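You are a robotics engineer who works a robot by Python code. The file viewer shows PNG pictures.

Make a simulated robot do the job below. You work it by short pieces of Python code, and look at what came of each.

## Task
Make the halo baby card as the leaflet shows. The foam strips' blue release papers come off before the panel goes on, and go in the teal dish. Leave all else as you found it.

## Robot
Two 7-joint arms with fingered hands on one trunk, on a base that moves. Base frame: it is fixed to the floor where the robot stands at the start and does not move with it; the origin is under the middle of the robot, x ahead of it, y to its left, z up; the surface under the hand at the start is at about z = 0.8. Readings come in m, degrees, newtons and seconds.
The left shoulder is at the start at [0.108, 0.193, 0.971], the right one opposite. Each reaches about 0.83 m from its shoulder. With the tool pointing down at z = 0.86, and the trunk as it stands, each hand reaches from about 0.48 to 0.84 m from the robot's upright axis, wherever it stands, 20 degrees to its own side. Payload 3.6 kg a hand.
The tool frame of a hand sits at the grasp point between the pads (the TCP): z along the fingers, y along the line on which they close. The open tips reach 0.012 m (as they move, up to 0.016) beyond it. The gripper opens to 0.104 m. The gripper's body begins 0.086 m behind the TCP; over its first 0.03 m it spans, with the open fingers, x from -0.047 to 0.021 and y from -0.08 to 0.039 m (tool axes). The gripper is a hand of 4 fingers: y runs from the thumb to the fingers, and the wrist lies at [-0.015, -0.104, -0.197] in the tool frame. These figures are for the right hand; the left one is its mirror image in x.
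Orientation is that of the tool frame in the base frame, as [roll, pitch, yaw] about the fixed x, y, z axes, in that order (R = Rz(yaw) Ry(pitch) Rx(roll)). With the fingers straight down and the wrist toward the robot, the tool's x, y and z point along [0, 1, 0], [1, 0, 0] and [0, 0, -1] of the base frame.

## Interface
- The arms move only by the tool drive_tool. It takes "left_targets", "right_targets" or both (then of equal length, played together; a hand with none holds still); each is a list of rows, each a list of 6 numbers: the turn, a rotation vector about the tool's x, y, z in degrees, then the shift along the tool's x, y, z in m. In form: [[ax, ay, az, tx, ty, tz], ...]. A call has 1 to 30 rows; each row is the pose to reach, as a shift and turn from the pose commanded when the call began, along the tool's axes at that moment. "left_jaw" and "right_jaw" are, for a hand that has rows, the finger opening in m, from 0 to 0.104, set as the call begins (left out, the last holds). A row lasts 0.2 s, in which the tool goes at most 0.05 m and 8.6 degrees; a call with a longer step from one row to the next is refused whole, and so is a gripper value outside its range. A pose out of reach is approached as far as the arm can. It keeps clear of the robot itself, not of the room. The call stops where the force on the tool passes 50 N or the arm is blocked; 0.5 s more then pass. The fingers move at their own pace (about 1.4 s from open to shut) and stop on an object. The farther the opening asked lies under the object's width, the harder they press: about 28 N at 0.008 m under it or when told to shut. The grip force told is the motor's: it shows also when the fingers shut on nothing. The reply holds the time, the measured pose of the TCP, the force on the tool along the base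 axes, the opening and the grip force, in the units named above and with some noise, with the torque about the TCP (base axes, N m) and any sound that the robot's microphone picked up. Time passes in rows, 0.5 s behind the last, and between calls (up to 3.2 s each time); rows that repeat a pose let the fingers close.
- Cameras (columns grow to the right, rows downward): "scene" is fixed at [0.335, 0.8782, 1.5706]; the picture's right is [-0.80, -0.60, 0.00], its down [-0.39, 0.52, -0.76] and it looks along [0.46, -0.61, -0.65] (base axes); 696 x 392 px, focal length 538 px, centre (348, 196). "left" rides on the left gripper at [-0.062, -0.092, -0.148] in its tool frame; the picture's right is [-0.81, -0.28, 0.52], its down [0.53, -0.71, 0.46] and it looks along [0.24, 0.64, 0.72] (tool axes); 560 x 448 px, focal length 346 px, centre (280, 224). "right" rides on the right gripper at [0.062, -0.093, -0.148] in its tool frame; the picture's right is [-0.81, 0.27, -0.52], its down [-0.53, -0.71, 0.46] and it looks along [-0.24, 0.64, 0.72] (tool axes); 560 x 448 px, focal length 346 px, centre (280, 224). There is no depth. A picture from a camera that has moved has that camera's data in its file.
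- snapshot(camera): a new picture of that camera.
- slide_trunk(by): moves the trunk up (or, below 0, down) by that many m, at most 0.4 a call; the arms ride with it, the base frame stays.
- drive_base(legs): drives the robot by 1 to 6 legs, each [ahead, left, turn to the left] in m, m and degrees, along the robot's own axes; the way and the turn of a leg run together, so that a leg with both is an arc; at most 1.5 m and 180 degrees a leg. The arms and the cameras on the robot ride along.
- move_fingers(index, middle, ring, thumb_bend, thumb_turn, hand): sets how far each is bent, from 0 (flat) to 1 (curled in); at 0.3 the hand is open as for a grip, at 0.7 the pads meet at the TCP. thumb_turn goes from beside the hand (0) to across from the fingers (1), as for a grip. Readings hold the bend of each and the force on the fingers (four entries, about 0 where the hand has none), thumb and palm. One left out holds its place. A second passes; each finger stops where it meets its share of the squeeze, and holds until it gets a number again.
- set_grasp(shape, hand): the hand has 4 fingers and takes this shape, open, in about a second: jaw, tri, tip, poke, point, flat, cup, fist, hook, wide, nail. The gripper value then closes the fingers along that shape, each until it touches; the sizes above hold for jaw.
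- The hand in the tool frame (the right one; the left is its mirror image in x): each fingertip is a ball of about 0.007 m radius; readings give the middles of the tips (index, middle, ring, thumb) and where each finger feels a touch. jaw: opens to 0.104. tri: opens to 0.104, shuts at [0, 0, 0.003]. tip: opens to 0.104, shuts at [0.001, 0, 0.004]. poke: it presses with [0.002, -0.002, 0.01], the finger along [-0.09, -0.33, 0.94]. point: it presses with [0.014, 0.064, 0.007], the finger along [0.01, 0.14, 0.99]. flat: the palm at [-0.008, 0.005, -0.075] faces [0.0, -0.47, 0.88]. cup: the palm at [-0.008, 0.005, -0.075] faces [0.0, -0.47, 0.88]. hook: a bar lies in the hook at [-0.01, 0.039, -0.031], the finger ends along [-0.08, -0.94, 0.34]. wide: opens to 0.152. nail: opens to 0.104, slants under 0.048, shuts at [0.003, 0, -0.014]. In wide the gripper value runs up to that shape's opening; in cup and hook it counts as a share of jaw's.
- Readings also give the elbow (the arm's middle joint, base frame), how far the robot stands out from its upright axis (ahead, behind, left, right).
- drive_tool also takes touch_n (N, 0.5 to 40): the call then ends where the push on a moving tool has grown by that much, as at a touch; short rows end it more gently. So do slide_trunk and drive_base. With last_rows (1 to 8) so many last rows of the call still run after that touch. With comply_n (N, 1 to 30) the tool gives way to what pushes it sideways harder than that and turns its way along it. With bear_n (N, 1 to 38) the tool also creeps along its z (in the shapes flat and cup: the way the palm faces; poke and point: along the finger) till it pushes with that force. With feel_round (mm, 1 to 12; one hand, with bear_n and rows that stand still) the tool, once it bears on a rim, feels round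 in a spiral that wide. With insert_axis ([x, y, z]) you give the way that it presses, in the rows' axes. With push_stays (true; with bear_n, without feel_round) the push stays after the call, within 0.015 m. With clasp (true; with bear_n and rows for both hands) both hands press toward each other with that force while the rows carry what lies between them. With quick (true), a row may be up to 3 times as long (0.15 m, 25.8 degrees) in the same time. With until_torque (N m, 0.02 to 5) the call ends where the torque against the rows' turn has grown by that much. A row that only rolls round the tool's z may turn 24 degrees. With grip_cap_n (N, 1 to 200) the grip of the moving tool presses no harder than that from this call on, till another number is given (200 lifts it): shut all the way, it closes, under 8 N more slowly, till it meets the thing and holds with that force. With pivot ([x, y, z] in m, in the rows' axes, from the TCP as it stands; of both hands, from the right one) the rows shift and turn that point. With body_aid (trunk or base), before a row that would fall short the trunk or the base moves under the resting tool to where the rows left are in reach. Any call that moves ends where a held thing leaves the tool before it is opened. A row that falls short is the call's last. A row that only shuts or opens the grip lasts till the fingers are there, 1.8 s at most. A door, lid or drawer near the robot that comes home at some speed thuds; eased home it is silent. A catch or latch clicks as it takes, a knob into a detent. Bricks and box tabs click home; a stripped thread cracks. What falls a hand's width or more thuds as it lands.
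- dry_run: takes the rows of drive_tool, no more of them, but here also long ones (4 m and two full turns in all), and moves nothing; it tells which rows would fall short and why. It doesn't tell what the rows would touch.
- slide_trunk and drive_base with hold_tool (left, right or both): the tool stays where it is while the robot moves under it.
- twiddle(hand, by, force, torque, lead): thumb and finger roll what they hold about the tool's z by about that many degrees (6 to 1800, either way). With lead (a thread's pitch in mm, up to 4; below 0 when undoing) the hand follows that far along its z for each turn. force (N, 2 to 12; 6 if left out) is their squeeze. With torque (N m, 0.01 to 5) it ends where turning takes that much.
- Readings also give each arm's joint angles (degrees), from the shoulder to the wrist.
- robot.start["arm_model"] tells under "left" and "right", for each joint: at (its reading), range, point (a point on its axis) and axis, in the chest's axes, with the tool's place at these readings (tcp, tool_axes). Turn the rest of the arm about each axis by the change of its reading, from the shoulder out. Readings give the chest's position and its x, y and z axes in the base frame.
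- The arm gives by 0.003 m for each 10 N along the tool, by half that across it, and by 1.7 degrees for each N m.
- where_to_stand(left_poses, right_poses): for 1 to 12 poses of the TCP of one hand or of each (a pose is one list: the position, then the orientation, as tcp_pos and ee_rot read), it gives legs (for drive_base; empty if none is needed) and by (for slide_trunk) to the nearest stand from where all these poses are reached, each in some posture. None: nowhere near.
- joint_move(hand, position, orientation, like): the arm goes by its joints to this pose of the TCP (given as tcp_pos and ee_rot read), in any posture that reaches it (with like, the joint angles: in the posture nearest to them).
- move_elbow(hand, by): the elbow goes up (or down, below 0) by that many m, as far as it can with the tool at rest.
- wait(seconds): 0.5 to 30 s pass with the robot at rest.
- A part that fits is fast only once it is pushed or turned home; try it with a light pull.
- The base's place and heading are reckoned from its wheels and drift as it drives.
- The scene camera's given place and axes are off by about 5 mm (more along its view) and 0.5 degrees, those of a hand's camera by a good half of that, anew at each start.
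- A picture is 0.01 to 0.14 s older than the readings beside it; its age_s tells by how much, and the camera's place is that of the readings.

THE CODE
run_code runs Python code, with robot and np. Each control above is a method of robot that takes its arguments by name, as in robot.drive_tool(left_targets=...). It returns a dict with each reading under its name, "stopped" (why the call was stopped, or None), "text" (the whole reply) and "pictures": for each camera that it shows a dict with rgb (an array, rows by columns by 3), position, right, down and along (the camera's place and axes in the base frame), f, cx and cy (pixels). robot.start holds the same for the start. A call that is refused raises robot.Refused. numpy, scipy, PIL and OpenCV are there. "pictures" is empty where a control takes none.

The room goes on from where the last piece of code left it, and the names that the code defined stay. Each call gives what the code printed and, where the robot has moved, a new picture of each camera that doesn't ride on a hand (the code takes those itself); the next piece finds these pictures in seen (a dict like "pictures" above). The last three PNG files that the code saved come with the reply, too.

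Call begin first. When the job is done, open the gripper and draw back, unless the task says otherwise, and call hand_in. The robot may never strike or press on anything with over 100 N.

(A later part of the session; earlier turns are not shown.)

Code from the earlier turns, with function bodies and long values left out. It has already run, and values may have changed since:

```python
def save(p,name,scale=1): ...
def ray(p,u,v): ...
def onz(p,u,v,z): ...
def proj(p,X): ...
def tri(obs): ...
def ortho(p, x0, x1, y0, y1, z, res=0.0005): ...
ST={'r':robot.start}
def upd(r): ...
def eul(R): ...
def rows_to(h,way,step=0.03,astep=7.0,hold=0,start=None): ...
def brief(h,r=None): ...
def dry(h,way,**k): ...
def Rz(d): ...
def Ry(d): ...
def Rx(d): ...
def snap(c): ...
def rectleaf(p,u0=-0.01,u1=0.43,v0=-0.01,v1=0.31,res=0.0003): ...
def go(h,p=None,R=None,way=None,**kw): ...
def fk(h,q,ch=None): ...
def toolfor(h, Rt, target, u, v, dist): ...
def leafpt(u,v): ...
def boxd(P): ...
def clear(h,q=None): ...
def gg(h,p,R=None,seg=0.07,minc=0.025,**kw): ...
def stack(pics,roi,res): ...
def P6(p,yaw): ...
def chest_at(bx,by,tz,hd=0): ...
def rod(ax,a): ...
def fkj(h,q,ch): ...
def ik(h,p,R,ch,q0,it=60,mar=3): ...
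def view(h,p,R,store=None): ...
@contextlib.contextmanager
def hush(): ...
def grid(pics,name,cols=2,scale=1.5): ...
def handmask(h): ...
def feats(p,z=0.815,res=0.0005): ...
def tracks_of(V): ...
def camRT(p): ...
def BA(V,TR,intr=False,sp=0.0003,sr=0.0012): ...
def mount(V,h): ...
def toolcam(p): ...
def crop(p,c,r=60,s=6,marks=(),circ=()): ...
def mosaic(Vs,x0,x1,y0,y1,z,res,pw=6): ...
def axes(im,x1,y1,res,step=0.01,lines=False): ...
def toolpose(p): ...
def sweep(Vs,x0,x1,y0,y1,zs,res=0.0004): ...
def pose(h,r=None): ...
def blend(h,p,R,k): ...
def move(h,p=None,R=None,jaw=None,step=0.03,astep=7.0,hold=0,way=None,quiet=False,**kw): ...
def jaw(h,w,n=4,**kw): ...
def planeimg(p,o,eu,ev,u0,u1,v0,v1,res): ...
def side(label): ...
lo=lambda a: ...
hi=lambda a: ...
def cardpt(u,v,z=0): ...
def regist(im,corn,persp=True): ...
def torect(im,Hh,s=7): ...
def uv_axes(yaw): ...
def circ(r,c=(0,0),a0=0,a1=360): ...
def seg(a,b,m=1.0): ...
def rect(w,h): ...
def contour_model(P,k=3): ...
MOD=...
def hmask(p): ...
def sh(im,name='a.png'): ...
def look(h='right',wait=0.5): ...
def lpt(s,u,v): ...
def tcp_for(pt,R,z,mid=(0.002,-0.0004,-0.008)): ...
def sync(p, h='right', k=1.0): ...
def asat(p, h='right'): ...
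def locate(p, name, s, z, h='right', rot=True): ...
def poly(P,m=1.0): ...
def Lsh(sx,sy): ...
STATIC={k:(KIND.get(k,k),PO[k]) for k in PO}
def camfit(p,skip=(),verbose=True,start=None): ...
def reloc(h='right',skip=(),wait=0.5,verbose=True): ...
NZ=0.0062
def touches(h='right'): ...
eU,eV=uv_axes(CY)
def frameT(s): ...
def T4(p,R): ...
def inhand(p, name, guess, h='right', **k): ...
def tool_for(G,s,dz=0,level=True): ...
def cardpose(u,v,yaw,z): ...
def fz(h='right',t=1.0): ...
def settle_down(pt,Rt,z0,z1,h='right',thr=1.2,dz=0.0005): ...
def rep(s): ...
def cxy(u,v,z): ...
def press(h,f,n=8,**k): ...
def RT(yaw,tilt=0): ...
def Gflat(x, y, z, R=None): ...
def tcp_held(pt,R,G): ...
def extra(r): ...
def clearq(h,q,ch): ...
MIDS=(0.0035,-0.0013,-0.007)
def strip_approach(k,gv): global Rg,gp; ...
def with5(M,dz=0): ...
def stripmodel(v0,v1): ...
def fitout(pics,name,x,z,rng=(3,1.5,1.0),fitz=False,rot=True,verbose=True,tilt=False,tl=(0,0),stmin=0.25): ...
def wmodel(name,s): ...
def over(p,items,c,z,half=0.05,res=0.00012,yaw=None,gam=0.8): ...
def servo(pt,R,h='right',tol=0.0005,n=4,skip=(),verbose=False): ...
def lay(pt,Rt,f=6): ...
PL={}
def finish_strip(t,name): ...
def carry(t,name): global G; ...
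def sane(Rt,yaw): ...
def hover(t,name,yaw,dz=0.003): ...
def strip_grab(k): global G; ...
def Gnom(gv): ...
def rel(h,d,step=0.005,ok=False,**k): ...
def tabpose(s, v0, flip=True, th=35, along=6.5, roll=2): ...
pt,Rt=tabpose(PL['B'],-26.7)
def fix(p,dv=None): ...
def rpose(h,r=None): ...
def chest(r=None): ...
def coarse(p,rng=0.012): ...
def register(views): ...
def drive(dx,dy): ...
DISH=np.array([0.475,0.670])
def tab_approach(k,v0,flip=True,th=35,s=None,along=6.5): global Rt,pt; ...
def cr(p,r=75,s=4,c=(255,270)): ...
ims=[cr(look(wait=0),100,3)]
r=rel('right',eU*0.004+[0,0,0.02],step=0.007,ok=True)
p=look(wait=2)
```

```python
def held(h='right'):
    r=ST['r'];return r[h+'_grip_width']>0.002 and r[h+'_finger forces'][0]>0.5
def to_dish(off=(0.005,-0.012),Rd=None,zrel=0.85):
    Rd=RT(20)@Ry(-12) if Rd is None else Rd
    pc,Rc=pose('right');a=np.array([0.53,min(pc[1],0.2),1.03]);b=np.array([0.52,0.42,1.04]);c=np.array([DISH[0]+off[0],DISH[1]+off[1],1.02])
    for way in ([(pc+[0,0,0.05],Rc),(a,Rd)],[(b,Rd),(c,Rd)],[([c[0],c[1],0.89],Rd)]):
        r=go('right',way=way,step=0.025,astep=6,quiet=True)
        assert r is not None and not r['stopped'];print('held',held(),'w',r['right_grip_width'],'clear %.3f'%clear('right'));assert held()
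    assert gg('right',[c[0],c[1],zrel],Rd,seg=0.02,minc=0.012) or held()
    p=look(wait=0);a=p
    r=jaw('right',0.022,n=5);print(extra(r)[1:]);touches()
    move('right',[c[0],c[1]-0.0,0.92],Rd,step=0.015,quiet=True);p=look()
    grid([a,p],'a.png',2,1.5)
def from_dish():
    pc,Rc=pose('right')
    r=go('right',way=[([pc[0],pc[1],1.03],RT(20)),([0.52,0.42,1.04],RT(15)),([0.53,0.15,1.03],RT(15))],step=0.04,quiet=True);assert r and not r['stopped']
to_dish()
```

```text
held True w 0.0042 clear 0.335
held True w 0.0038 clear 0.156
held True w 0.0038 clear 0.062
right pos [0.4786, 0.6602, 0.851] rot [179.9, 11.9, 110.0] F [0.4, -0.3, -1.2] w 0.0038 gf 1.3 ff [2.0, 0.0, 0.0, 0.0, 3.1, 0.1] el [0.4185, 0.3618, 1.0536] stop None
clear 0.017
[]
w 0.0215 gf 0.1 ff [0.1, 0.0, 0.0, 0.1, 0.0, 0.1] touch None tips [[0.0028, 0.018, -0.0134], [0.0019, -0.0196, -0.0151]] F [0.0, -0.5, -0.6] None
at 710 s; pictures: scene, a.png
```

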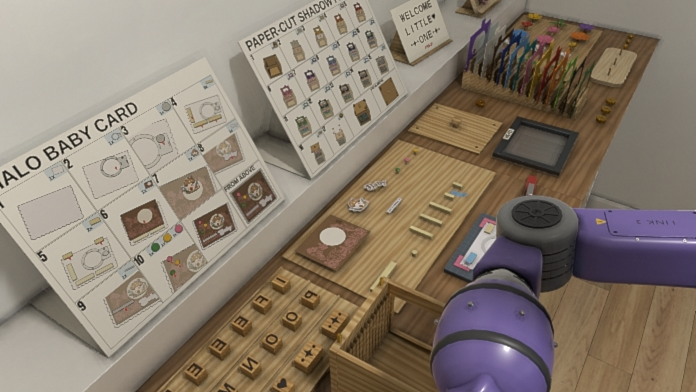

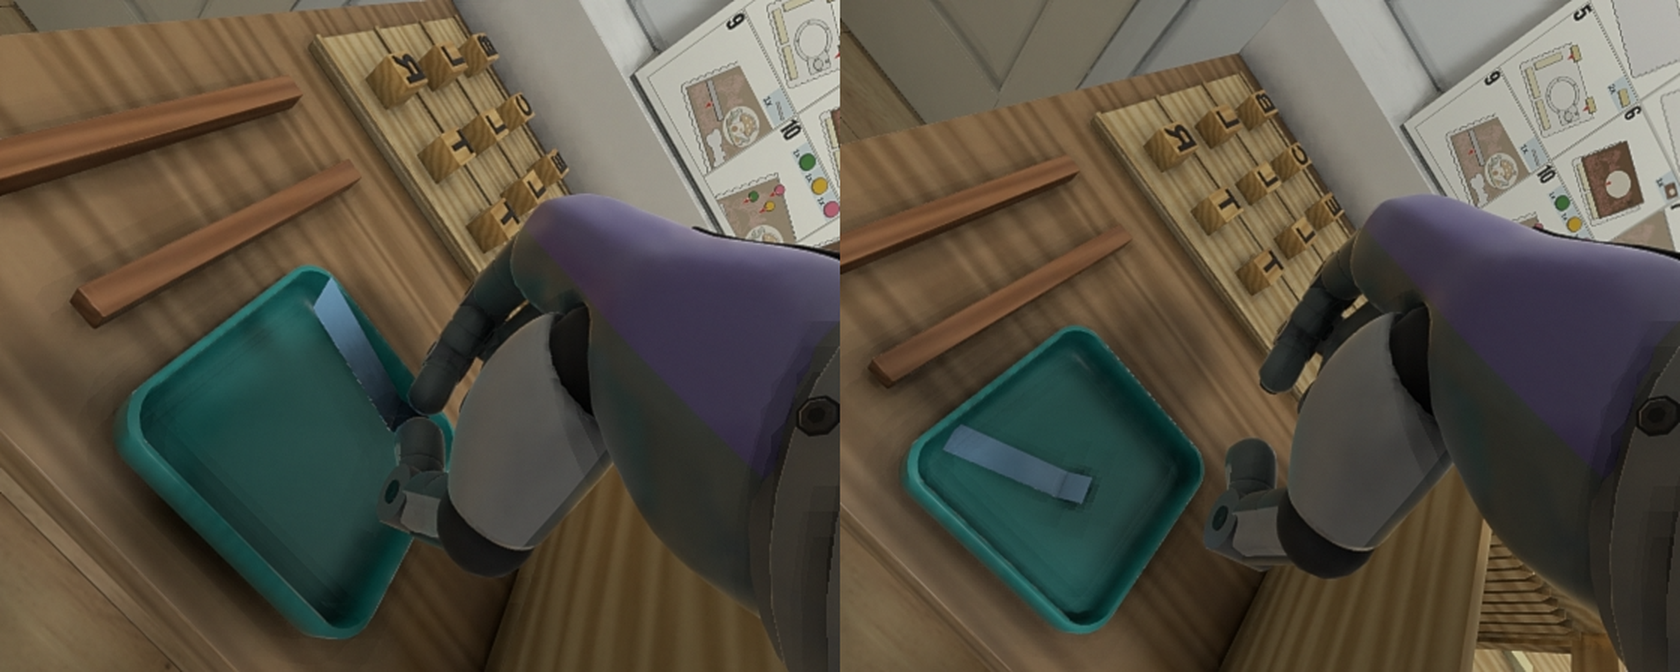

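```python
from_dish()
STATIC['B']=('bareL',PL['B']+np.r_[uv_axes(PL['B'][2])[1][:2]*0.0004,0,-0.0002])
GRV=np.array([0.003,-0.0022,-0.0087])
p=tab_approach('C',-26.7,False,25);save(p,'a.png',2);save(snap('scene'),'b.png',2)
```

```text
right pos [0.4989, 0.1757, 0.8603] rot [177.8, -25.3, -176.6] F [-0.3, 0.1, 0.2] w 0.0215 gf 0.1 ff [0.0, 0.0, 0.0, 0.0, 0.0, 0.0] el [0.3258, 0.0084, 1.0887] stop None
clear 0.198
camfit n 592 d [-0.32 -0.18  1.43 -0.11 -0.75 -0.27] sd [0.23 0.21 0.2 ] tool [0.4987 0.1719 0.8364] cmd [0.4993 0.1736 0.8364]
w 0.0208 gf 0.1 ff [0.1, 0.0, 0.1, 0.0, 0.1, 0.0] touch None tips [[0.0028, 0.0162, -0.0138], [0.001, -0.0187, -0.0156]] F [-0.8, -0.1, -0.6] None
at 724 s; pictures: scene, a.png, b.png
```

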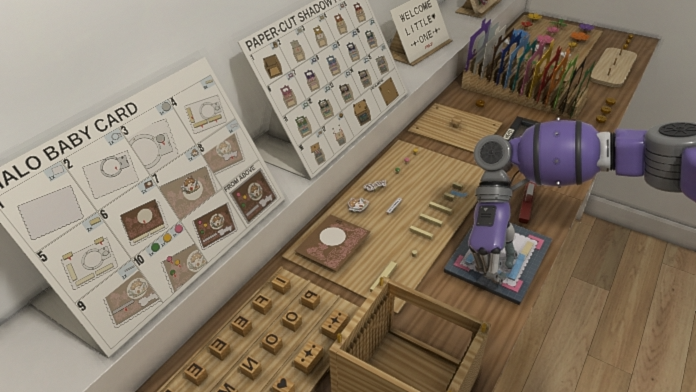

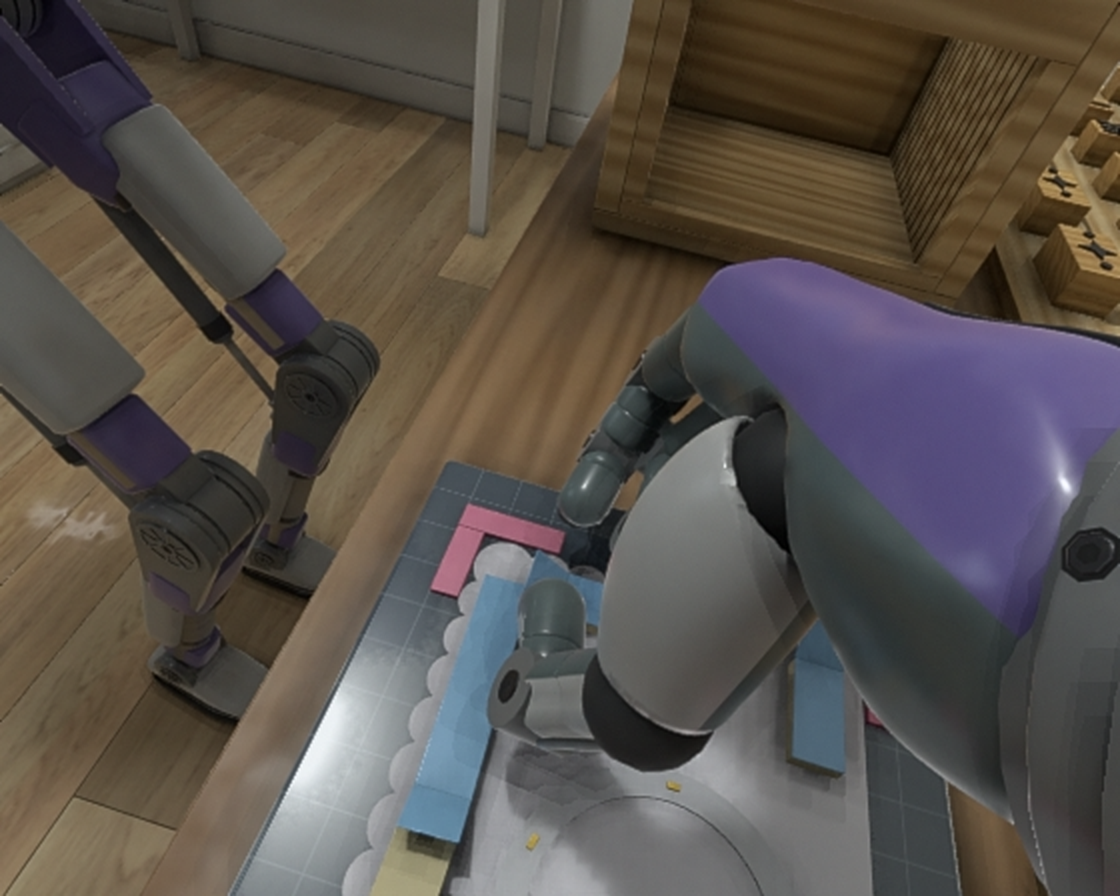

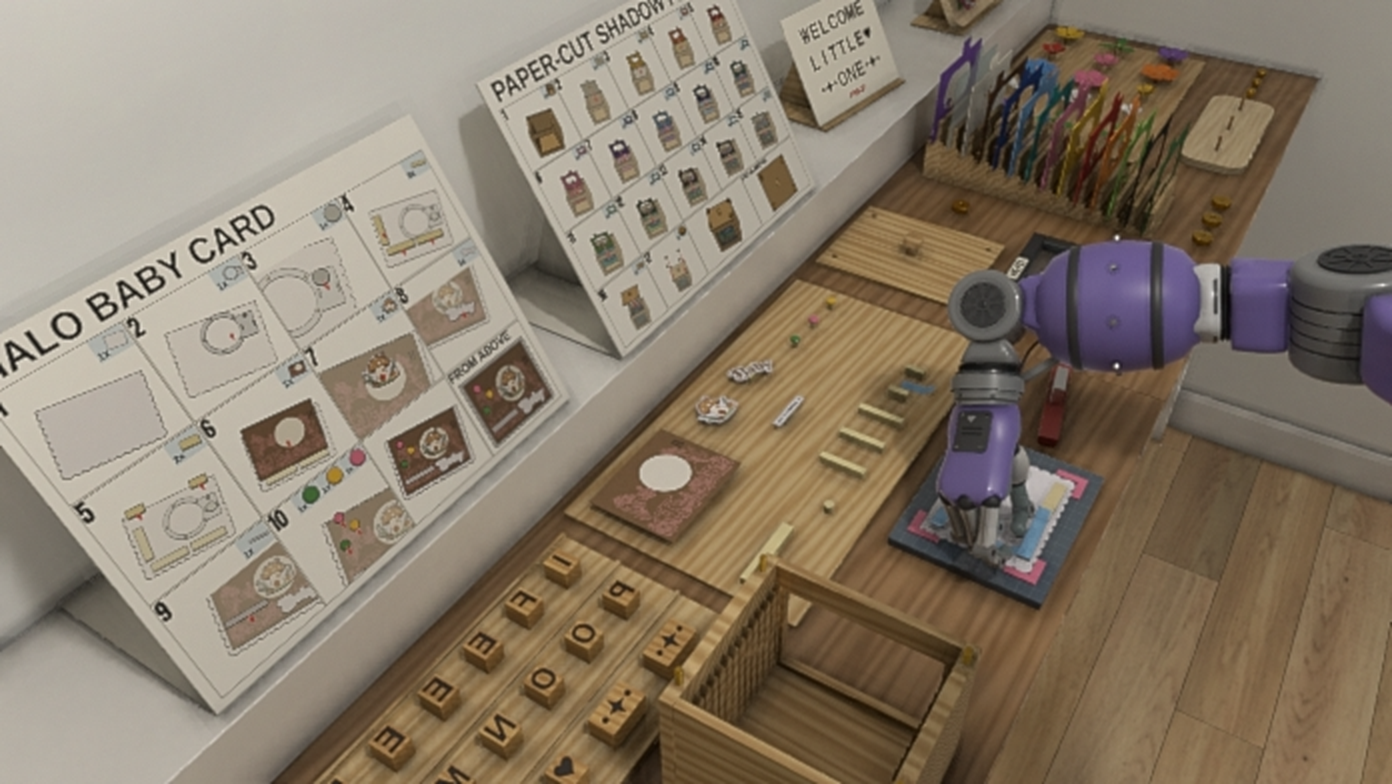

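```python
import inspect
print(STATIC)
print(PL)
p=look(); sh(cr(p))
```

```text
{'panel': ('panel', array([0.8154, 0.2873, 4.3057, 0.816 ])), 'sent': ('sent', array([0.7775, 0.1244, 4.1203, 0.8161])), 'green': ('dot', array([0.8406, 0.0138, 4.    , 0.817 ])), 'pink': ('dot', array([ 0.8438, -0.0311,  4.    ,  0.8177])), 'yellow': ('dot', array([ 0.8469, -0.0758,  4.    ,  0.8177])), 'pinkc': ('pinkc', array([0.5375, 0.1174, 4.0788, 0.8131])), 'card': ('card', array([0.5375, 0.1173, 4.0053, 0.8122])), 'peg': ('peg', array([0.6706, 0.2169, 4.    , 0.8153])), 'bedge': ('bedge', array([0.6387, 0.1052, 4.1506, 0.8053])), 'ring': ('ring', array([0.5459, 0.1076, 2.96  , 0.8133])), 'coin': ('coin', array([0.5459, 0.0679, 4.    , 0.8153])), 'B': ('bareL', array([ 0.4984,  0.0851, 93.1156,  0.8165])), 'A': ('long', array([ 0.4942,  0.1427, 96.4199,  0.8167])), 'C': ('long', array([0.5323, 0.173 , 3.2774, 0.8167])), 'D': ('short', array([  0.5747,   0.1646, -86.9703,   0.8167])), 'E': ('bare', array([  0.5824,   0.0703, -84.9356,   0.8165])), 'paperE': ('short', array([ 0.6941, -0.001 ,  9.7082,  0.8059]))}
{'B': array([ 0.4984,  0.0847, 93.1156,  0.8167]), 'A': array([ 0.4942,  0.1427, 96.4199,  0.8167]), 'C': array([0.5323, 0.173 , 3.2774, 0.8167]), 'D': array([  0.5747,   0.1646, -86.9703,   0.8167]), 'E': array([  0.5824,   0.0703, -84.9356,   0.8165])}
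at 724 s; pictures: scene, a.png
```

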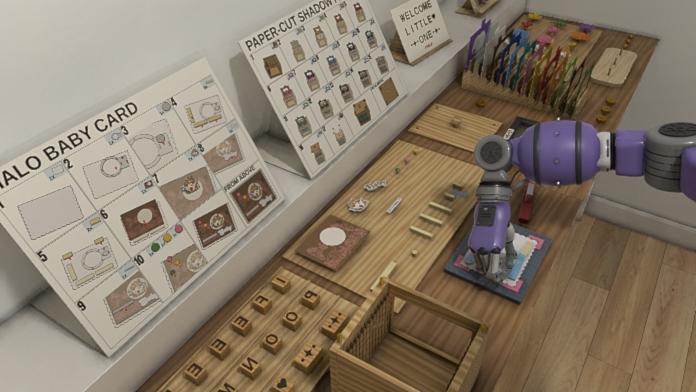

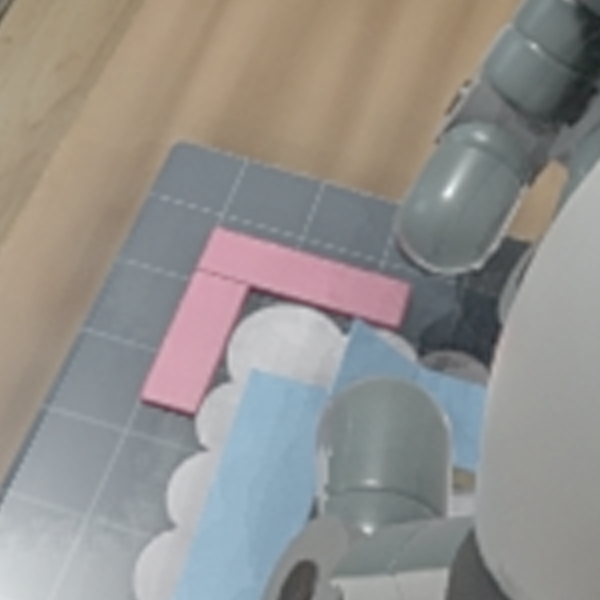

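```python
p=servo(pt,Rt,tol=0.0004);touches();a=cr(p)
r=jaw('right',0.0,n=10,grip_cap_n=1.5);touches();print(extra(r))
p=look(wait=0);grid([a,cr(p)],'a.png',2,1)
```

```text
servo err mm [0.16 0.35 0.07] its 0
w 0.0208 gf 0.0 ff [0.0, 0.0, 0.1, 0.0, 0.0, 0.1] touch None tips [[0.0028, 0.0162, -0.0138], [0.001, -0.0187, -0.0156]] F [0.1, 0.6, 0.5] None
w 0.0001 gf 1.5 ff [0.0, 0.0, 0.0, 0.0, 0.1, 0.0] touch None tips [[0.004, 0.0047, -0.013], [0.0018, -0.0078, -0.0141]] F [0.4, -0.9, -0.1] stopped in row 7 (right hand): the held thing left the tool; the commanded pose is now the measured one
["right joints allow a turn about the tool's z of: [250.0, -90.0]", 'stopped in row 7 (right hand): the held thing left the tool; the commanded pose is now the measured one']
at 728 s; pictures: scene, a.png
```

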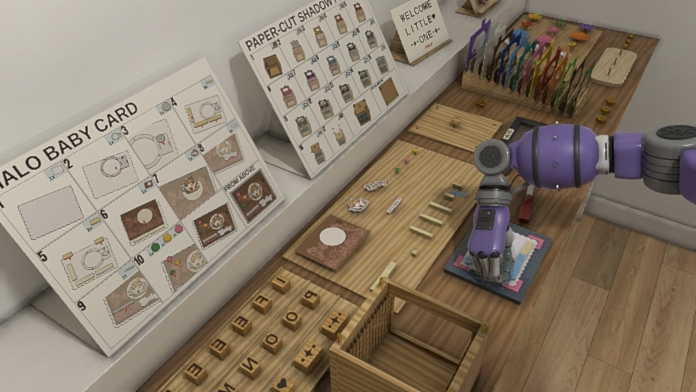

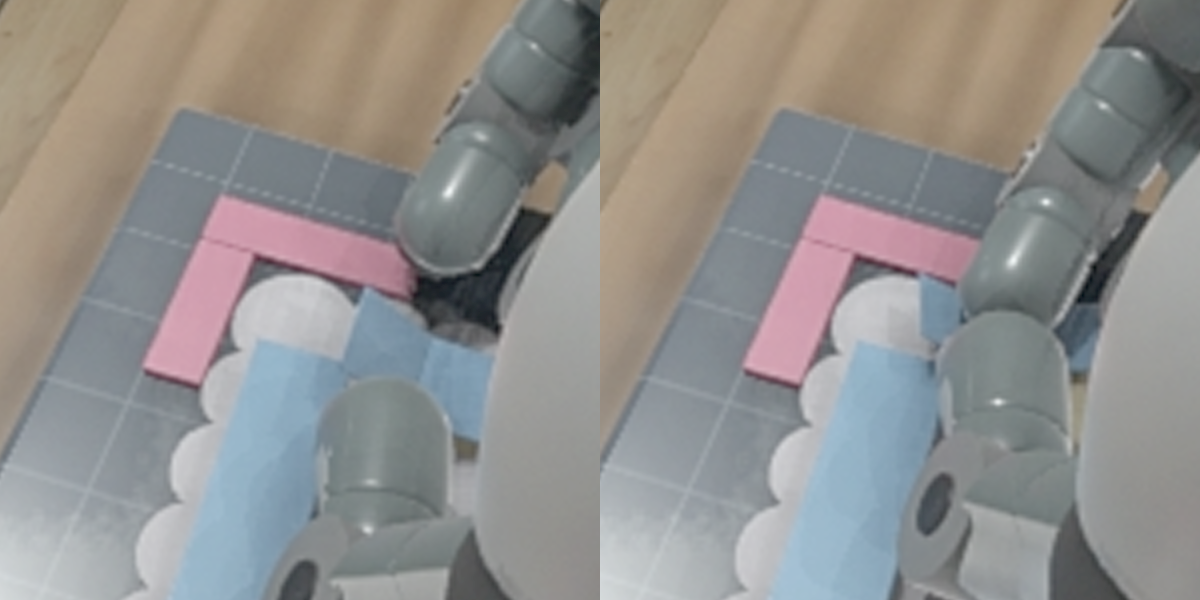

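```python
r=rel('right',[0,0,0.004],step=0.001,ok=True);p1=look();touches()
r=rel('right',[0,0,0.02],step=0.004,ok=True);p2=look();touches()
grid([cr(p1,110,3,(280,250)),cr(p2,110,3,(280,250))],'a.png',2,1)
```

```text
w 0.0001 gf 1.6 ff [0.0, 0.0, 0.0, 0.0, 0.0, 0.0] touch None tips [[0.0045, 0.0041, -0.0132], [0.0017, -0.0082, -0.0145]] F [0.6, -0.9, 0.0] None
w 0.0001 gf 1.6 ff [0.0, 0.0, 0.1, 0.0, 0.0, 0.1] touch None tips [[0.0045, 0.0041, -0.0132], [0.0017, -0.0082, -0.0145]] F [0.7, 0.2, 0.1] None
at 732 s; pictures: scene, a.png
```

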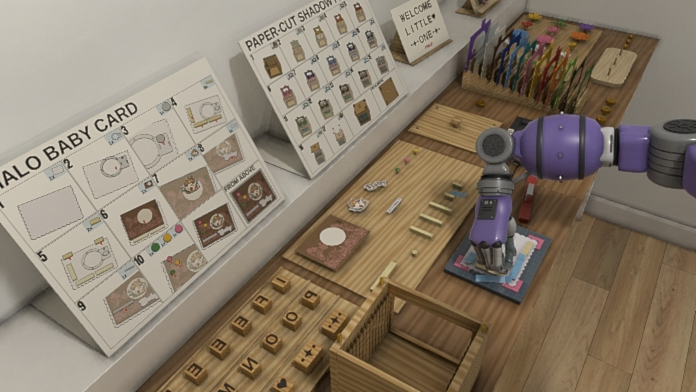

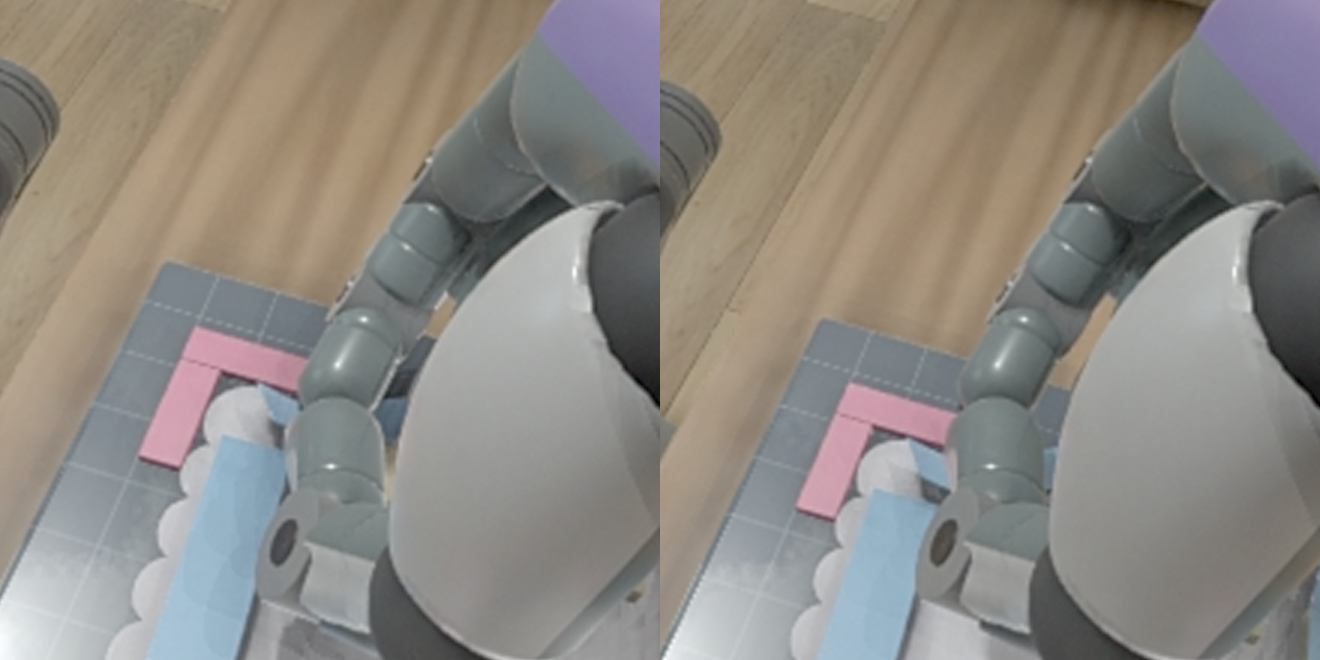

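```python
pc,Rc=pose('right')
rel('right',[0,0,0.03],step=0.01)
jaw('right',0.045,n=5)
assert gg('right',[0.52,0.175,0.87],RT(60),seg=0.1)
p1=reloc(skip=('C',));
assert gg('right',[0.53,0.19,0.87],RT(10),seg=0.1)
p2=reloc(skip=('C',));
grid([p1,p2],'a.png',2,1.3)
sh(np.hstack([over(p,[('long',PL['C'])],PL['C'],0.8167,half=0.055,res=0.00016) for p in (p1,p2)]),'b.png')
```

```text
right pos [0.518, 0.1788, 0.8709] rot [-179.9, 0.0, 150.0] F [0.8, -0.6, 0.1] w 0.0439 gf 0.0 ff [0.1, 0.0, 0.0, 0.0, 0.0, 0.0] el [0.2232, -0.0474, 1.1206] stop None
clear 0.189
camfit n 547 d [-0.17  0.27  0.77 -0.87  0.42 -1.16] sd [0.21 0.28 0.35] tool [0.5189 0.1755 0.8697] cmd [0.52  0.175 0.87 ]
right pos [0.5311, 0.1917, 0.8702] rot [179.7, -0.2, 100.1] F [0.0, -0.7, 0.1] w 0.0439 gf 0.0 ff [0.0, 0.0, 0.1, 0.0, 0.0, 0.0] el [0.2298, -0.0461, 1.1172] stop None
clear 0.142
camfit n 1512 d [ 0.62  0.31  0.83 -0.22  0.02 -0.17] sd [0.14 0.18 0.25] tool [0.5313 0.1902 0.8701] cmd [0.53 0.19 0.87]
at 741 s; pictures: scene, a.png, b.png
```

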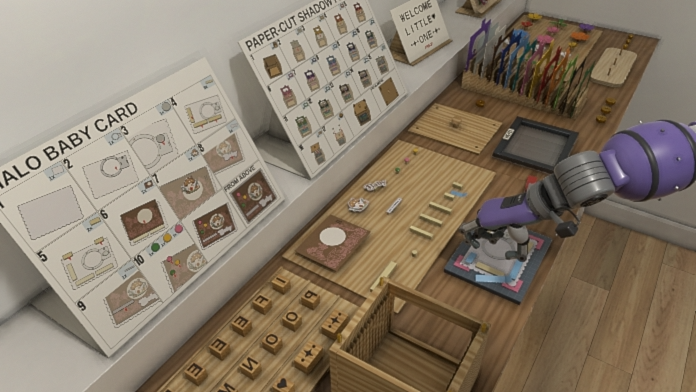

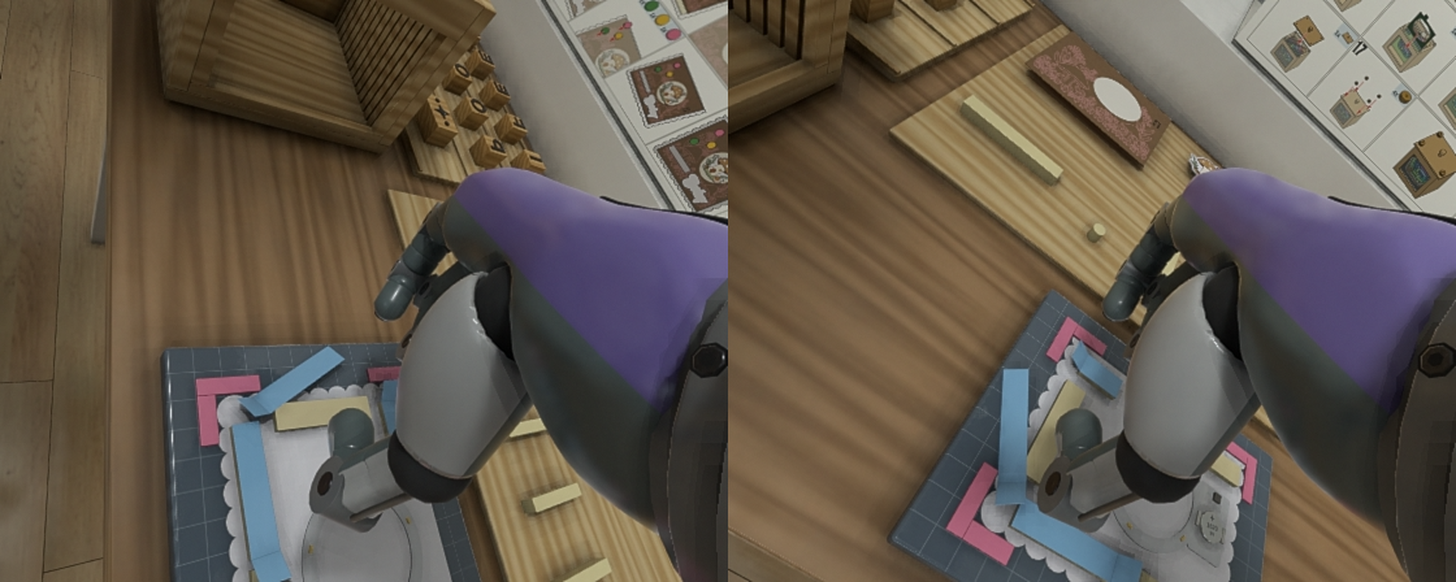

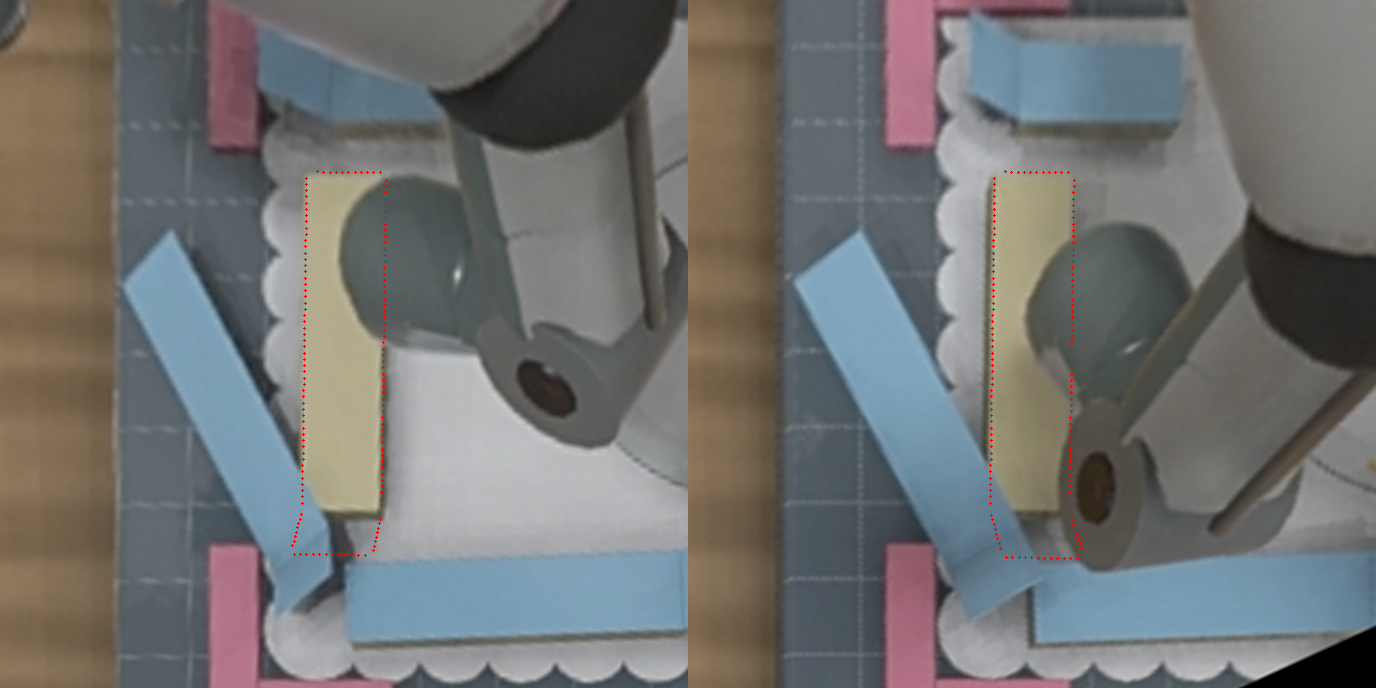

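```python
STATIC['C']=('bareL',np.array([*PL['C'][:3],0.8165]))
assert gg('right',[0.535,0.215,0.865],RT(120),seg=0.1)
p3=reloc()
PC=[p1,p2,p3]
c=np.array([0.523,0.196,33,0.814])
sh(np.hstack([over(p,[('long',c)],c,0.814,half=0.045,res=0.00016) for p in PC]),'b.png')
print(MOD['long'][:,:2].min(0),MOD['long'][:,:2].max(0),MOD['long'][:,4].max(),MOD['short'][:,:2].min(0),MOD['short'][:,:2].max(0),GRV,NZ,MIDS)
```

```text
right pos [0.5351, 0.2179, 0.8664] rot [179.9, 0.0, -149.6] F [-0.2, 0.6, -0.1] w 0.0439 gf 0.0 ff [0.0, 0.1, 0.0, 0.0, 0.1, 0.0] el [0.3382, 0.0152, 1.0915] stop None
clear 0.150
camfit n 732 d [ 0.38  0.44  0.42 -1.29  0.74 -0.58] sd [0.24 0.24 0.2 ] tool [0.5348 0.2146 0.8651] cmd [0.535 0.215 0.865]
[ -6.35 -36.5 ] [ 6.35 27.5 ] 7.0 [ -6.35 -23.4 ] [ 6.35 13.  ] [ 0.003  -0.0022 -0.0087] 0.0062 (0.0035, -0.0013, -0.007)
at 748 s; pictures: scene, b.png
```

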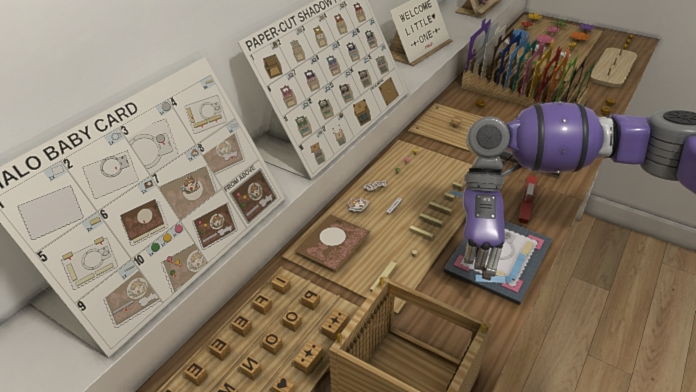

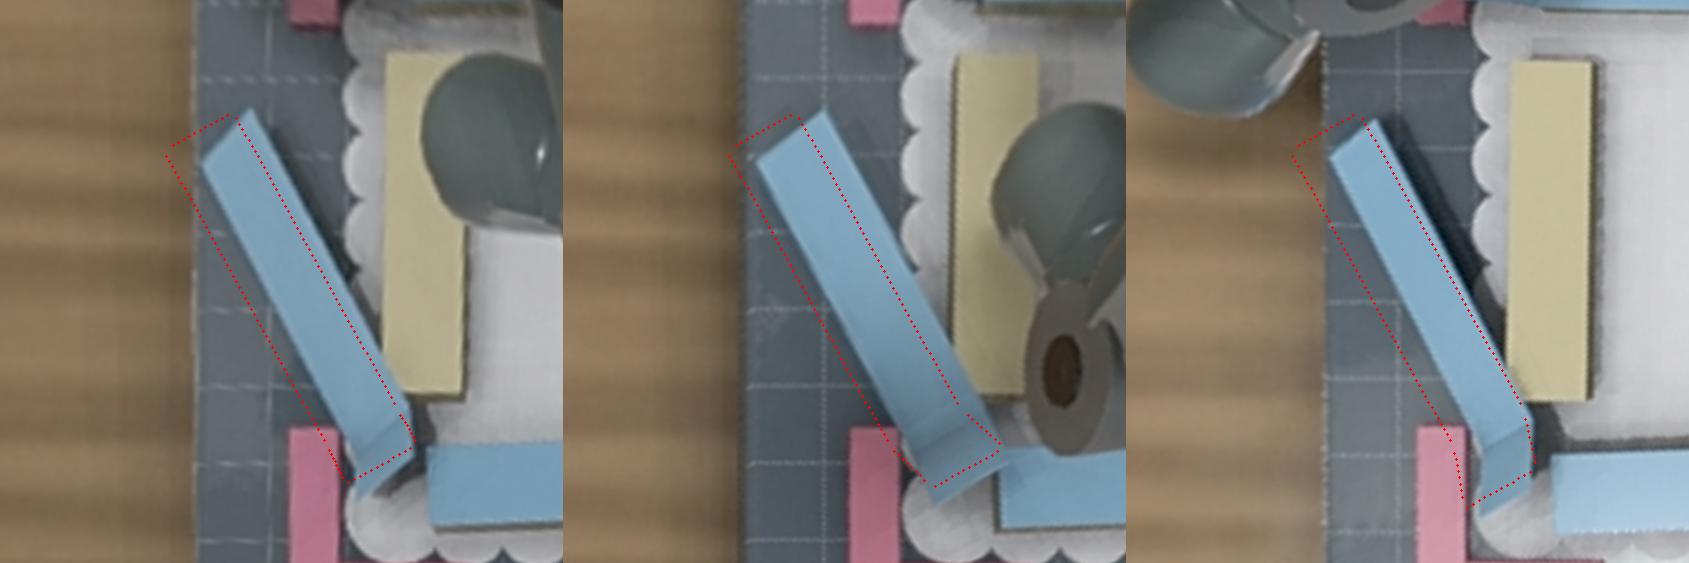

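```python
c=np.array([0.5215,0.1935,33.5,0.8145])
s=fitout(PC,'long',c[:3],0.8145,rng=(2.5,1.5,1,1),fitz=True,tilt=True,tl=(0.35,-0.02))
sh(np.hstack([over(p,[('long',s)],s,0.814,half=0.045,res=0.00016) for p in PC]),'b.png')
T=frameT(s)
for u,v,z in [(-6.35,27.5,0),(6.35,27.5,0),(-6.35,-26.7,0),(6.35,-26.7,0),(-6.35,-36.5,7),(6.35,-36.5,7)]:
    w=T[:3,3]+T[:3,:3]@np.array([u,v,z])/1000;print(u,v,w.round(4),rep([w[0],w[1],0]))
```

```text
fit long [ 0.5226  0.1919 30.5604  0.8149  0.2803  0.0183] n 396 med 0.19
-6.35 27.5 [0.5431 0.2113 0.8137] u -93.3 v 12.2 yaw -4.0
6.35 27.5 [0.5493 0.2007 0.8171] u -82.4 v 17.7 yaw -4.0
-6.35 -26.7 [0.4965 0.1835 0.8127] u -68.9 v -36.2 yaw -4.0
6.35 -26.7 [0.5028 0.173  0.8162] u -57.9 v -30.7 yaw -4.0
-6.35 -36.5 [0.4871 0.18   0.8193] u -66.1 v -45.9 yaw -4.0
6.35 -36.5 [0.4933 0.1695 0.8227] u -55.2 v -40.4 yaw -4.0
at 748 s; pictures: b.png
```

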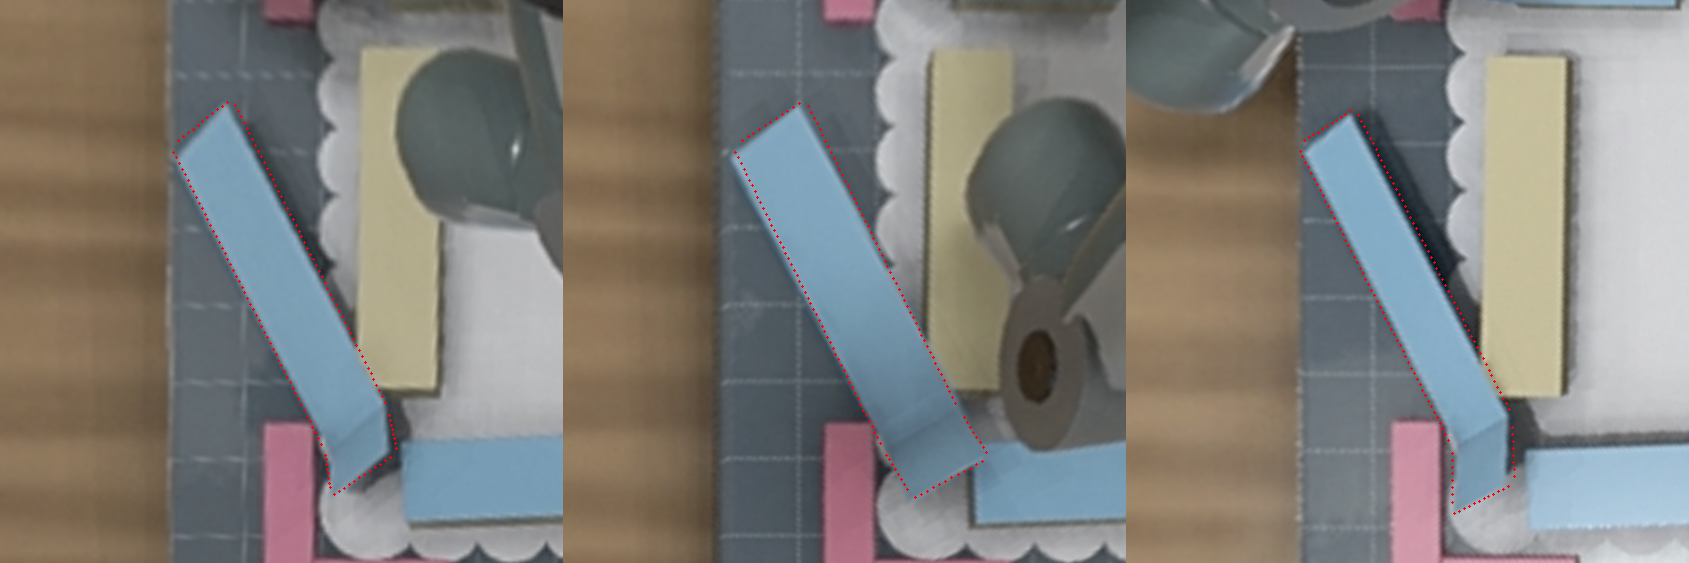

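```python
for tl,z in [((0.45,-0.02),0.8145),((0.5,-0.03),0.814)]:
    s=fitout(PC,MOD['long'],[0.5226,0.1919,31],z,rng=(1.5,1,1,0.7),fitz=True,tilt=True,tl=tl,stmin=0.5) if False else None
src=inspect.getsource(fitout).replace("if name in ('long','short')","if isinstance(name,str) and name in ('long','short')")
exec(src)
for tl,z in [((0.45,-0.02),0.8145),((0.5,-0.03),0.814)]:
    s=fitout(PC,MOD['long'],[0.5226,0.1919,31],z,rng=(1.5,1,1,0.7),fitz=True,tilt=True,tl=tl,stmin=0.5)
sh(np.hstack([over(p,[('long',s)],s,0.814,half=0.045,res=0.00016) for p in PC]),'b.png')
T=frameT(s)
for u,v,z in [(-6.35,27.5,0),(6.35,27.5,0),(-6.35,-26.7,0),(6.35,-26.7,0),(-6.35,-36.5,7),(6.35,-36.5,7)]:
    w=T[:3,3]+T[:3,:3]@np.array([u,v,z])/1000;print(u,v,w.round(4),rep([w[0],w[1],0]))
```

```text
fit  [ 0.5223  0.1921 32.0862  0.8145  0.4362 -0.0178] n 444 med 0.14
fit  [ 0.5223  0.1921 32.1386  0.8146  0.4352 -0.019 ] n 443 med 0.14
-6.35 27.5 [0.5426 0.2115 0.8116] u -93.5 v 11.7 yaw -4.0
6.35 27.5 [0.5488 0.2016 0.8167] u -83.2 v 17.2 yaw -4.0
-6.35 -26.7 [0.4965 0.1829 0.8125] u -68.3 v -36.3 yaw -4.0
6.35 -26.7 [0.5027 0.1731 0.8175] u -58.1 v -30.8 yaw -4.0
-6.35 -36.5 [0.4868 0.1802 0.819 ] u -66.3 v -46.2 yaw -4.0
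6.35 -36.5 [0.4929 0.1704 0.8241] u -56.0 v -40.7 yaw -4.0
at 748 s; pictures: b.png
```

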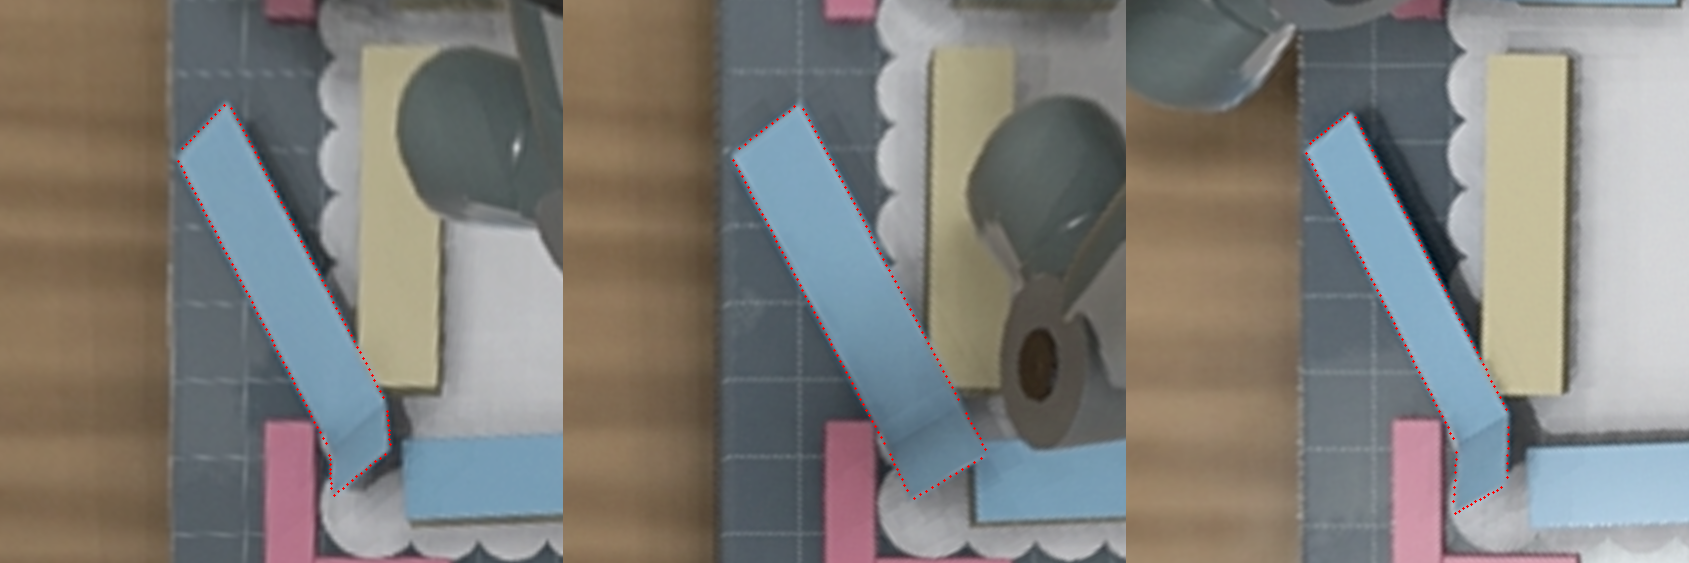

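```python
sC=s.copy()
def ppt(s,u,v,z=0): T=frameT(s);return T[:3,3]+T[:3,:3]@np.array([u,v,z])/1000
jaw('right',0.026);touches()
tp=np.array(ST['r']['right_fingertips']);thumb=tp[3].copy()
R=RT(sC[2]+90,1)
c=ppt(sC,6.35,20);a,b=uv_axes(sC[2]);c=c+a*0.010
q=tcp_for(c,R,0.8138-NZ,thumb);print(c,rep([c[0],c[1],0]),q)
assert gg('right',q+[0,0,0.025],R,seg=0.1)
p=reloc();move('right',q+[0,0,0.008],R,step=0.005,quiet=True);p=reloc();a0=cr(p)
p=servo(q,R);touches()
grid([a0,cr(p)],'a.png',2,1)
```

```text
w 0.0259 gf 0.0 ff [0.1, 0.1, 0.0, 0.0, 0.0, 0.0] touch None tips [[0.0019, 0.0199, -0.014], [0.0024, -0.021, -0.0146]] F [-0.7, -0.4, -0.5] None
[0.5477 0.1892 0.8168] u -70.9 v 15.2 yaw -4.0 [0.5384 0.2084 0.8076]
right pos [0.5382, 0.2116, 0.8328] rot [178.7, -0.4, -147.9] F [0.9, -0.1, 0.7] w 0.0257 gf 0.1 ff [0.0, 0.1, 0.0, 0.0, 0.1, 0.0] el [0.3431, 0.023, 1.0841] stop None
clear 0.154
camfit n 805 d [ 0.29 -0.23  0.46  0.32  0.02 -1.13] sd [0.2  0.18 0.16] tool [0.5387 0.2076 0.8329] cmd [0.5386 0.2086 0.8327]
camfit n 744 d [ 0.57 -0.03  0.01 -0.95  0.6  -0.48] sd [0.18 0.17 0.14] tool [0.5369 0.2089 0.8146] cmd [0.5384 0.2084 0.8156]
servo err mm [0.26 0.32 0.05] its 0
w 0.0257 gf 0.0 ff [0.0, 0.0, 0.1, 0.0, 0.1, 0.1] touch None tips [[0.0019, 0.0199, -0.014], [0.0024, -0.021, -0.0146]] F [-0.6, 0.5, 0.9] None
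at 755 s; pictures: scene, a.png
```

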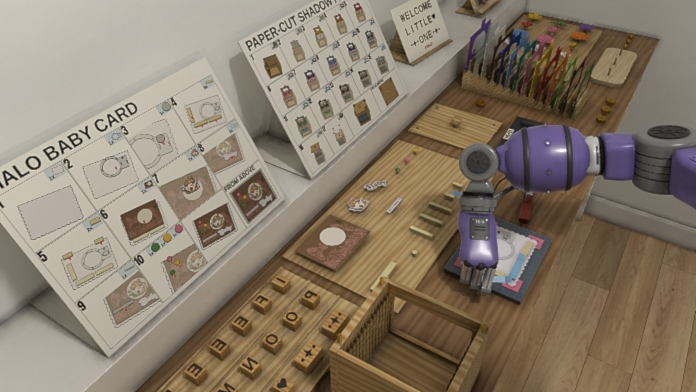

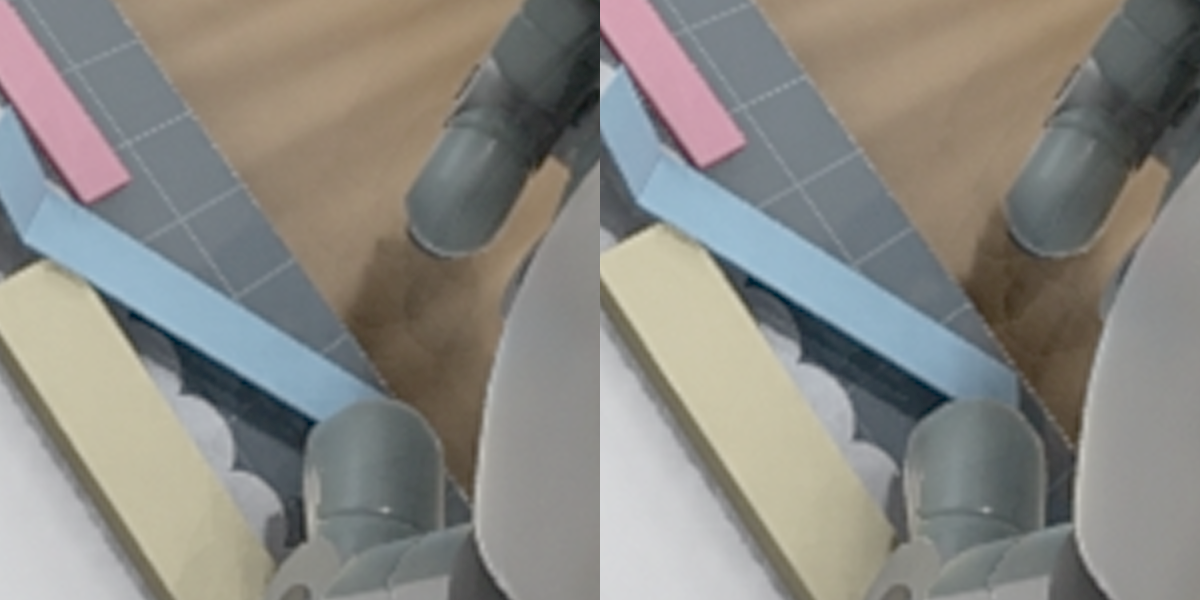

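```python
piv=ppt(sC,3,-20)
ims=[]
def arc(d):
    pc,Rc=pose('right');way=[]
    n=max(1,int(abs(d)/2.5))
    for k in range(1,n+1):
        Rr=Rz(d*k/n);w=Rr@(pc-piv)+piv;w[2]=q[2];way.append((w,Rr@Rc))
    return move('right',way=way,quiet=True)
rel('right',-a*0.007,step=0.0015);p=reloc(verbose=False);ims.append(cr(p));touches()
for k in range(2):
    r=arc(12);p=reloc(verbose=False);ims.append(cr(p));touches()
grid(ims,'a.png',3,0.9)
```

```text
w 0.0257 gf 0.0 ff [0.0, 0.1, 0.1, 0.1, 0.1, 0.0] touch None tips [[0.0019, 0.0199, -0.014], [0.0024, -0.021, -0.0146]] F [-0.2, -0.7, 0.1] None
w 0.0257 gf 0.0 ff [0.0, 0.0, 0.0, 0.0, 0.0, 0.0] touch None tips [[0.0019, 0.0199, -0.014], [0.0024, -0.021, -0.0146]] F [-0.4, 0.2, -0.1] None
w 0.0257 gf 0.0 ff [0.1, 0.0, 0.0, 0.0, 0.0, 0.1] touch None tips [[0.0019, 0.0199, -0.014], [0.0024, -0.021, -0.0146]] F [0.6, 0.3, -0.4] None
at 760 s; pictures: scene, a.png
```

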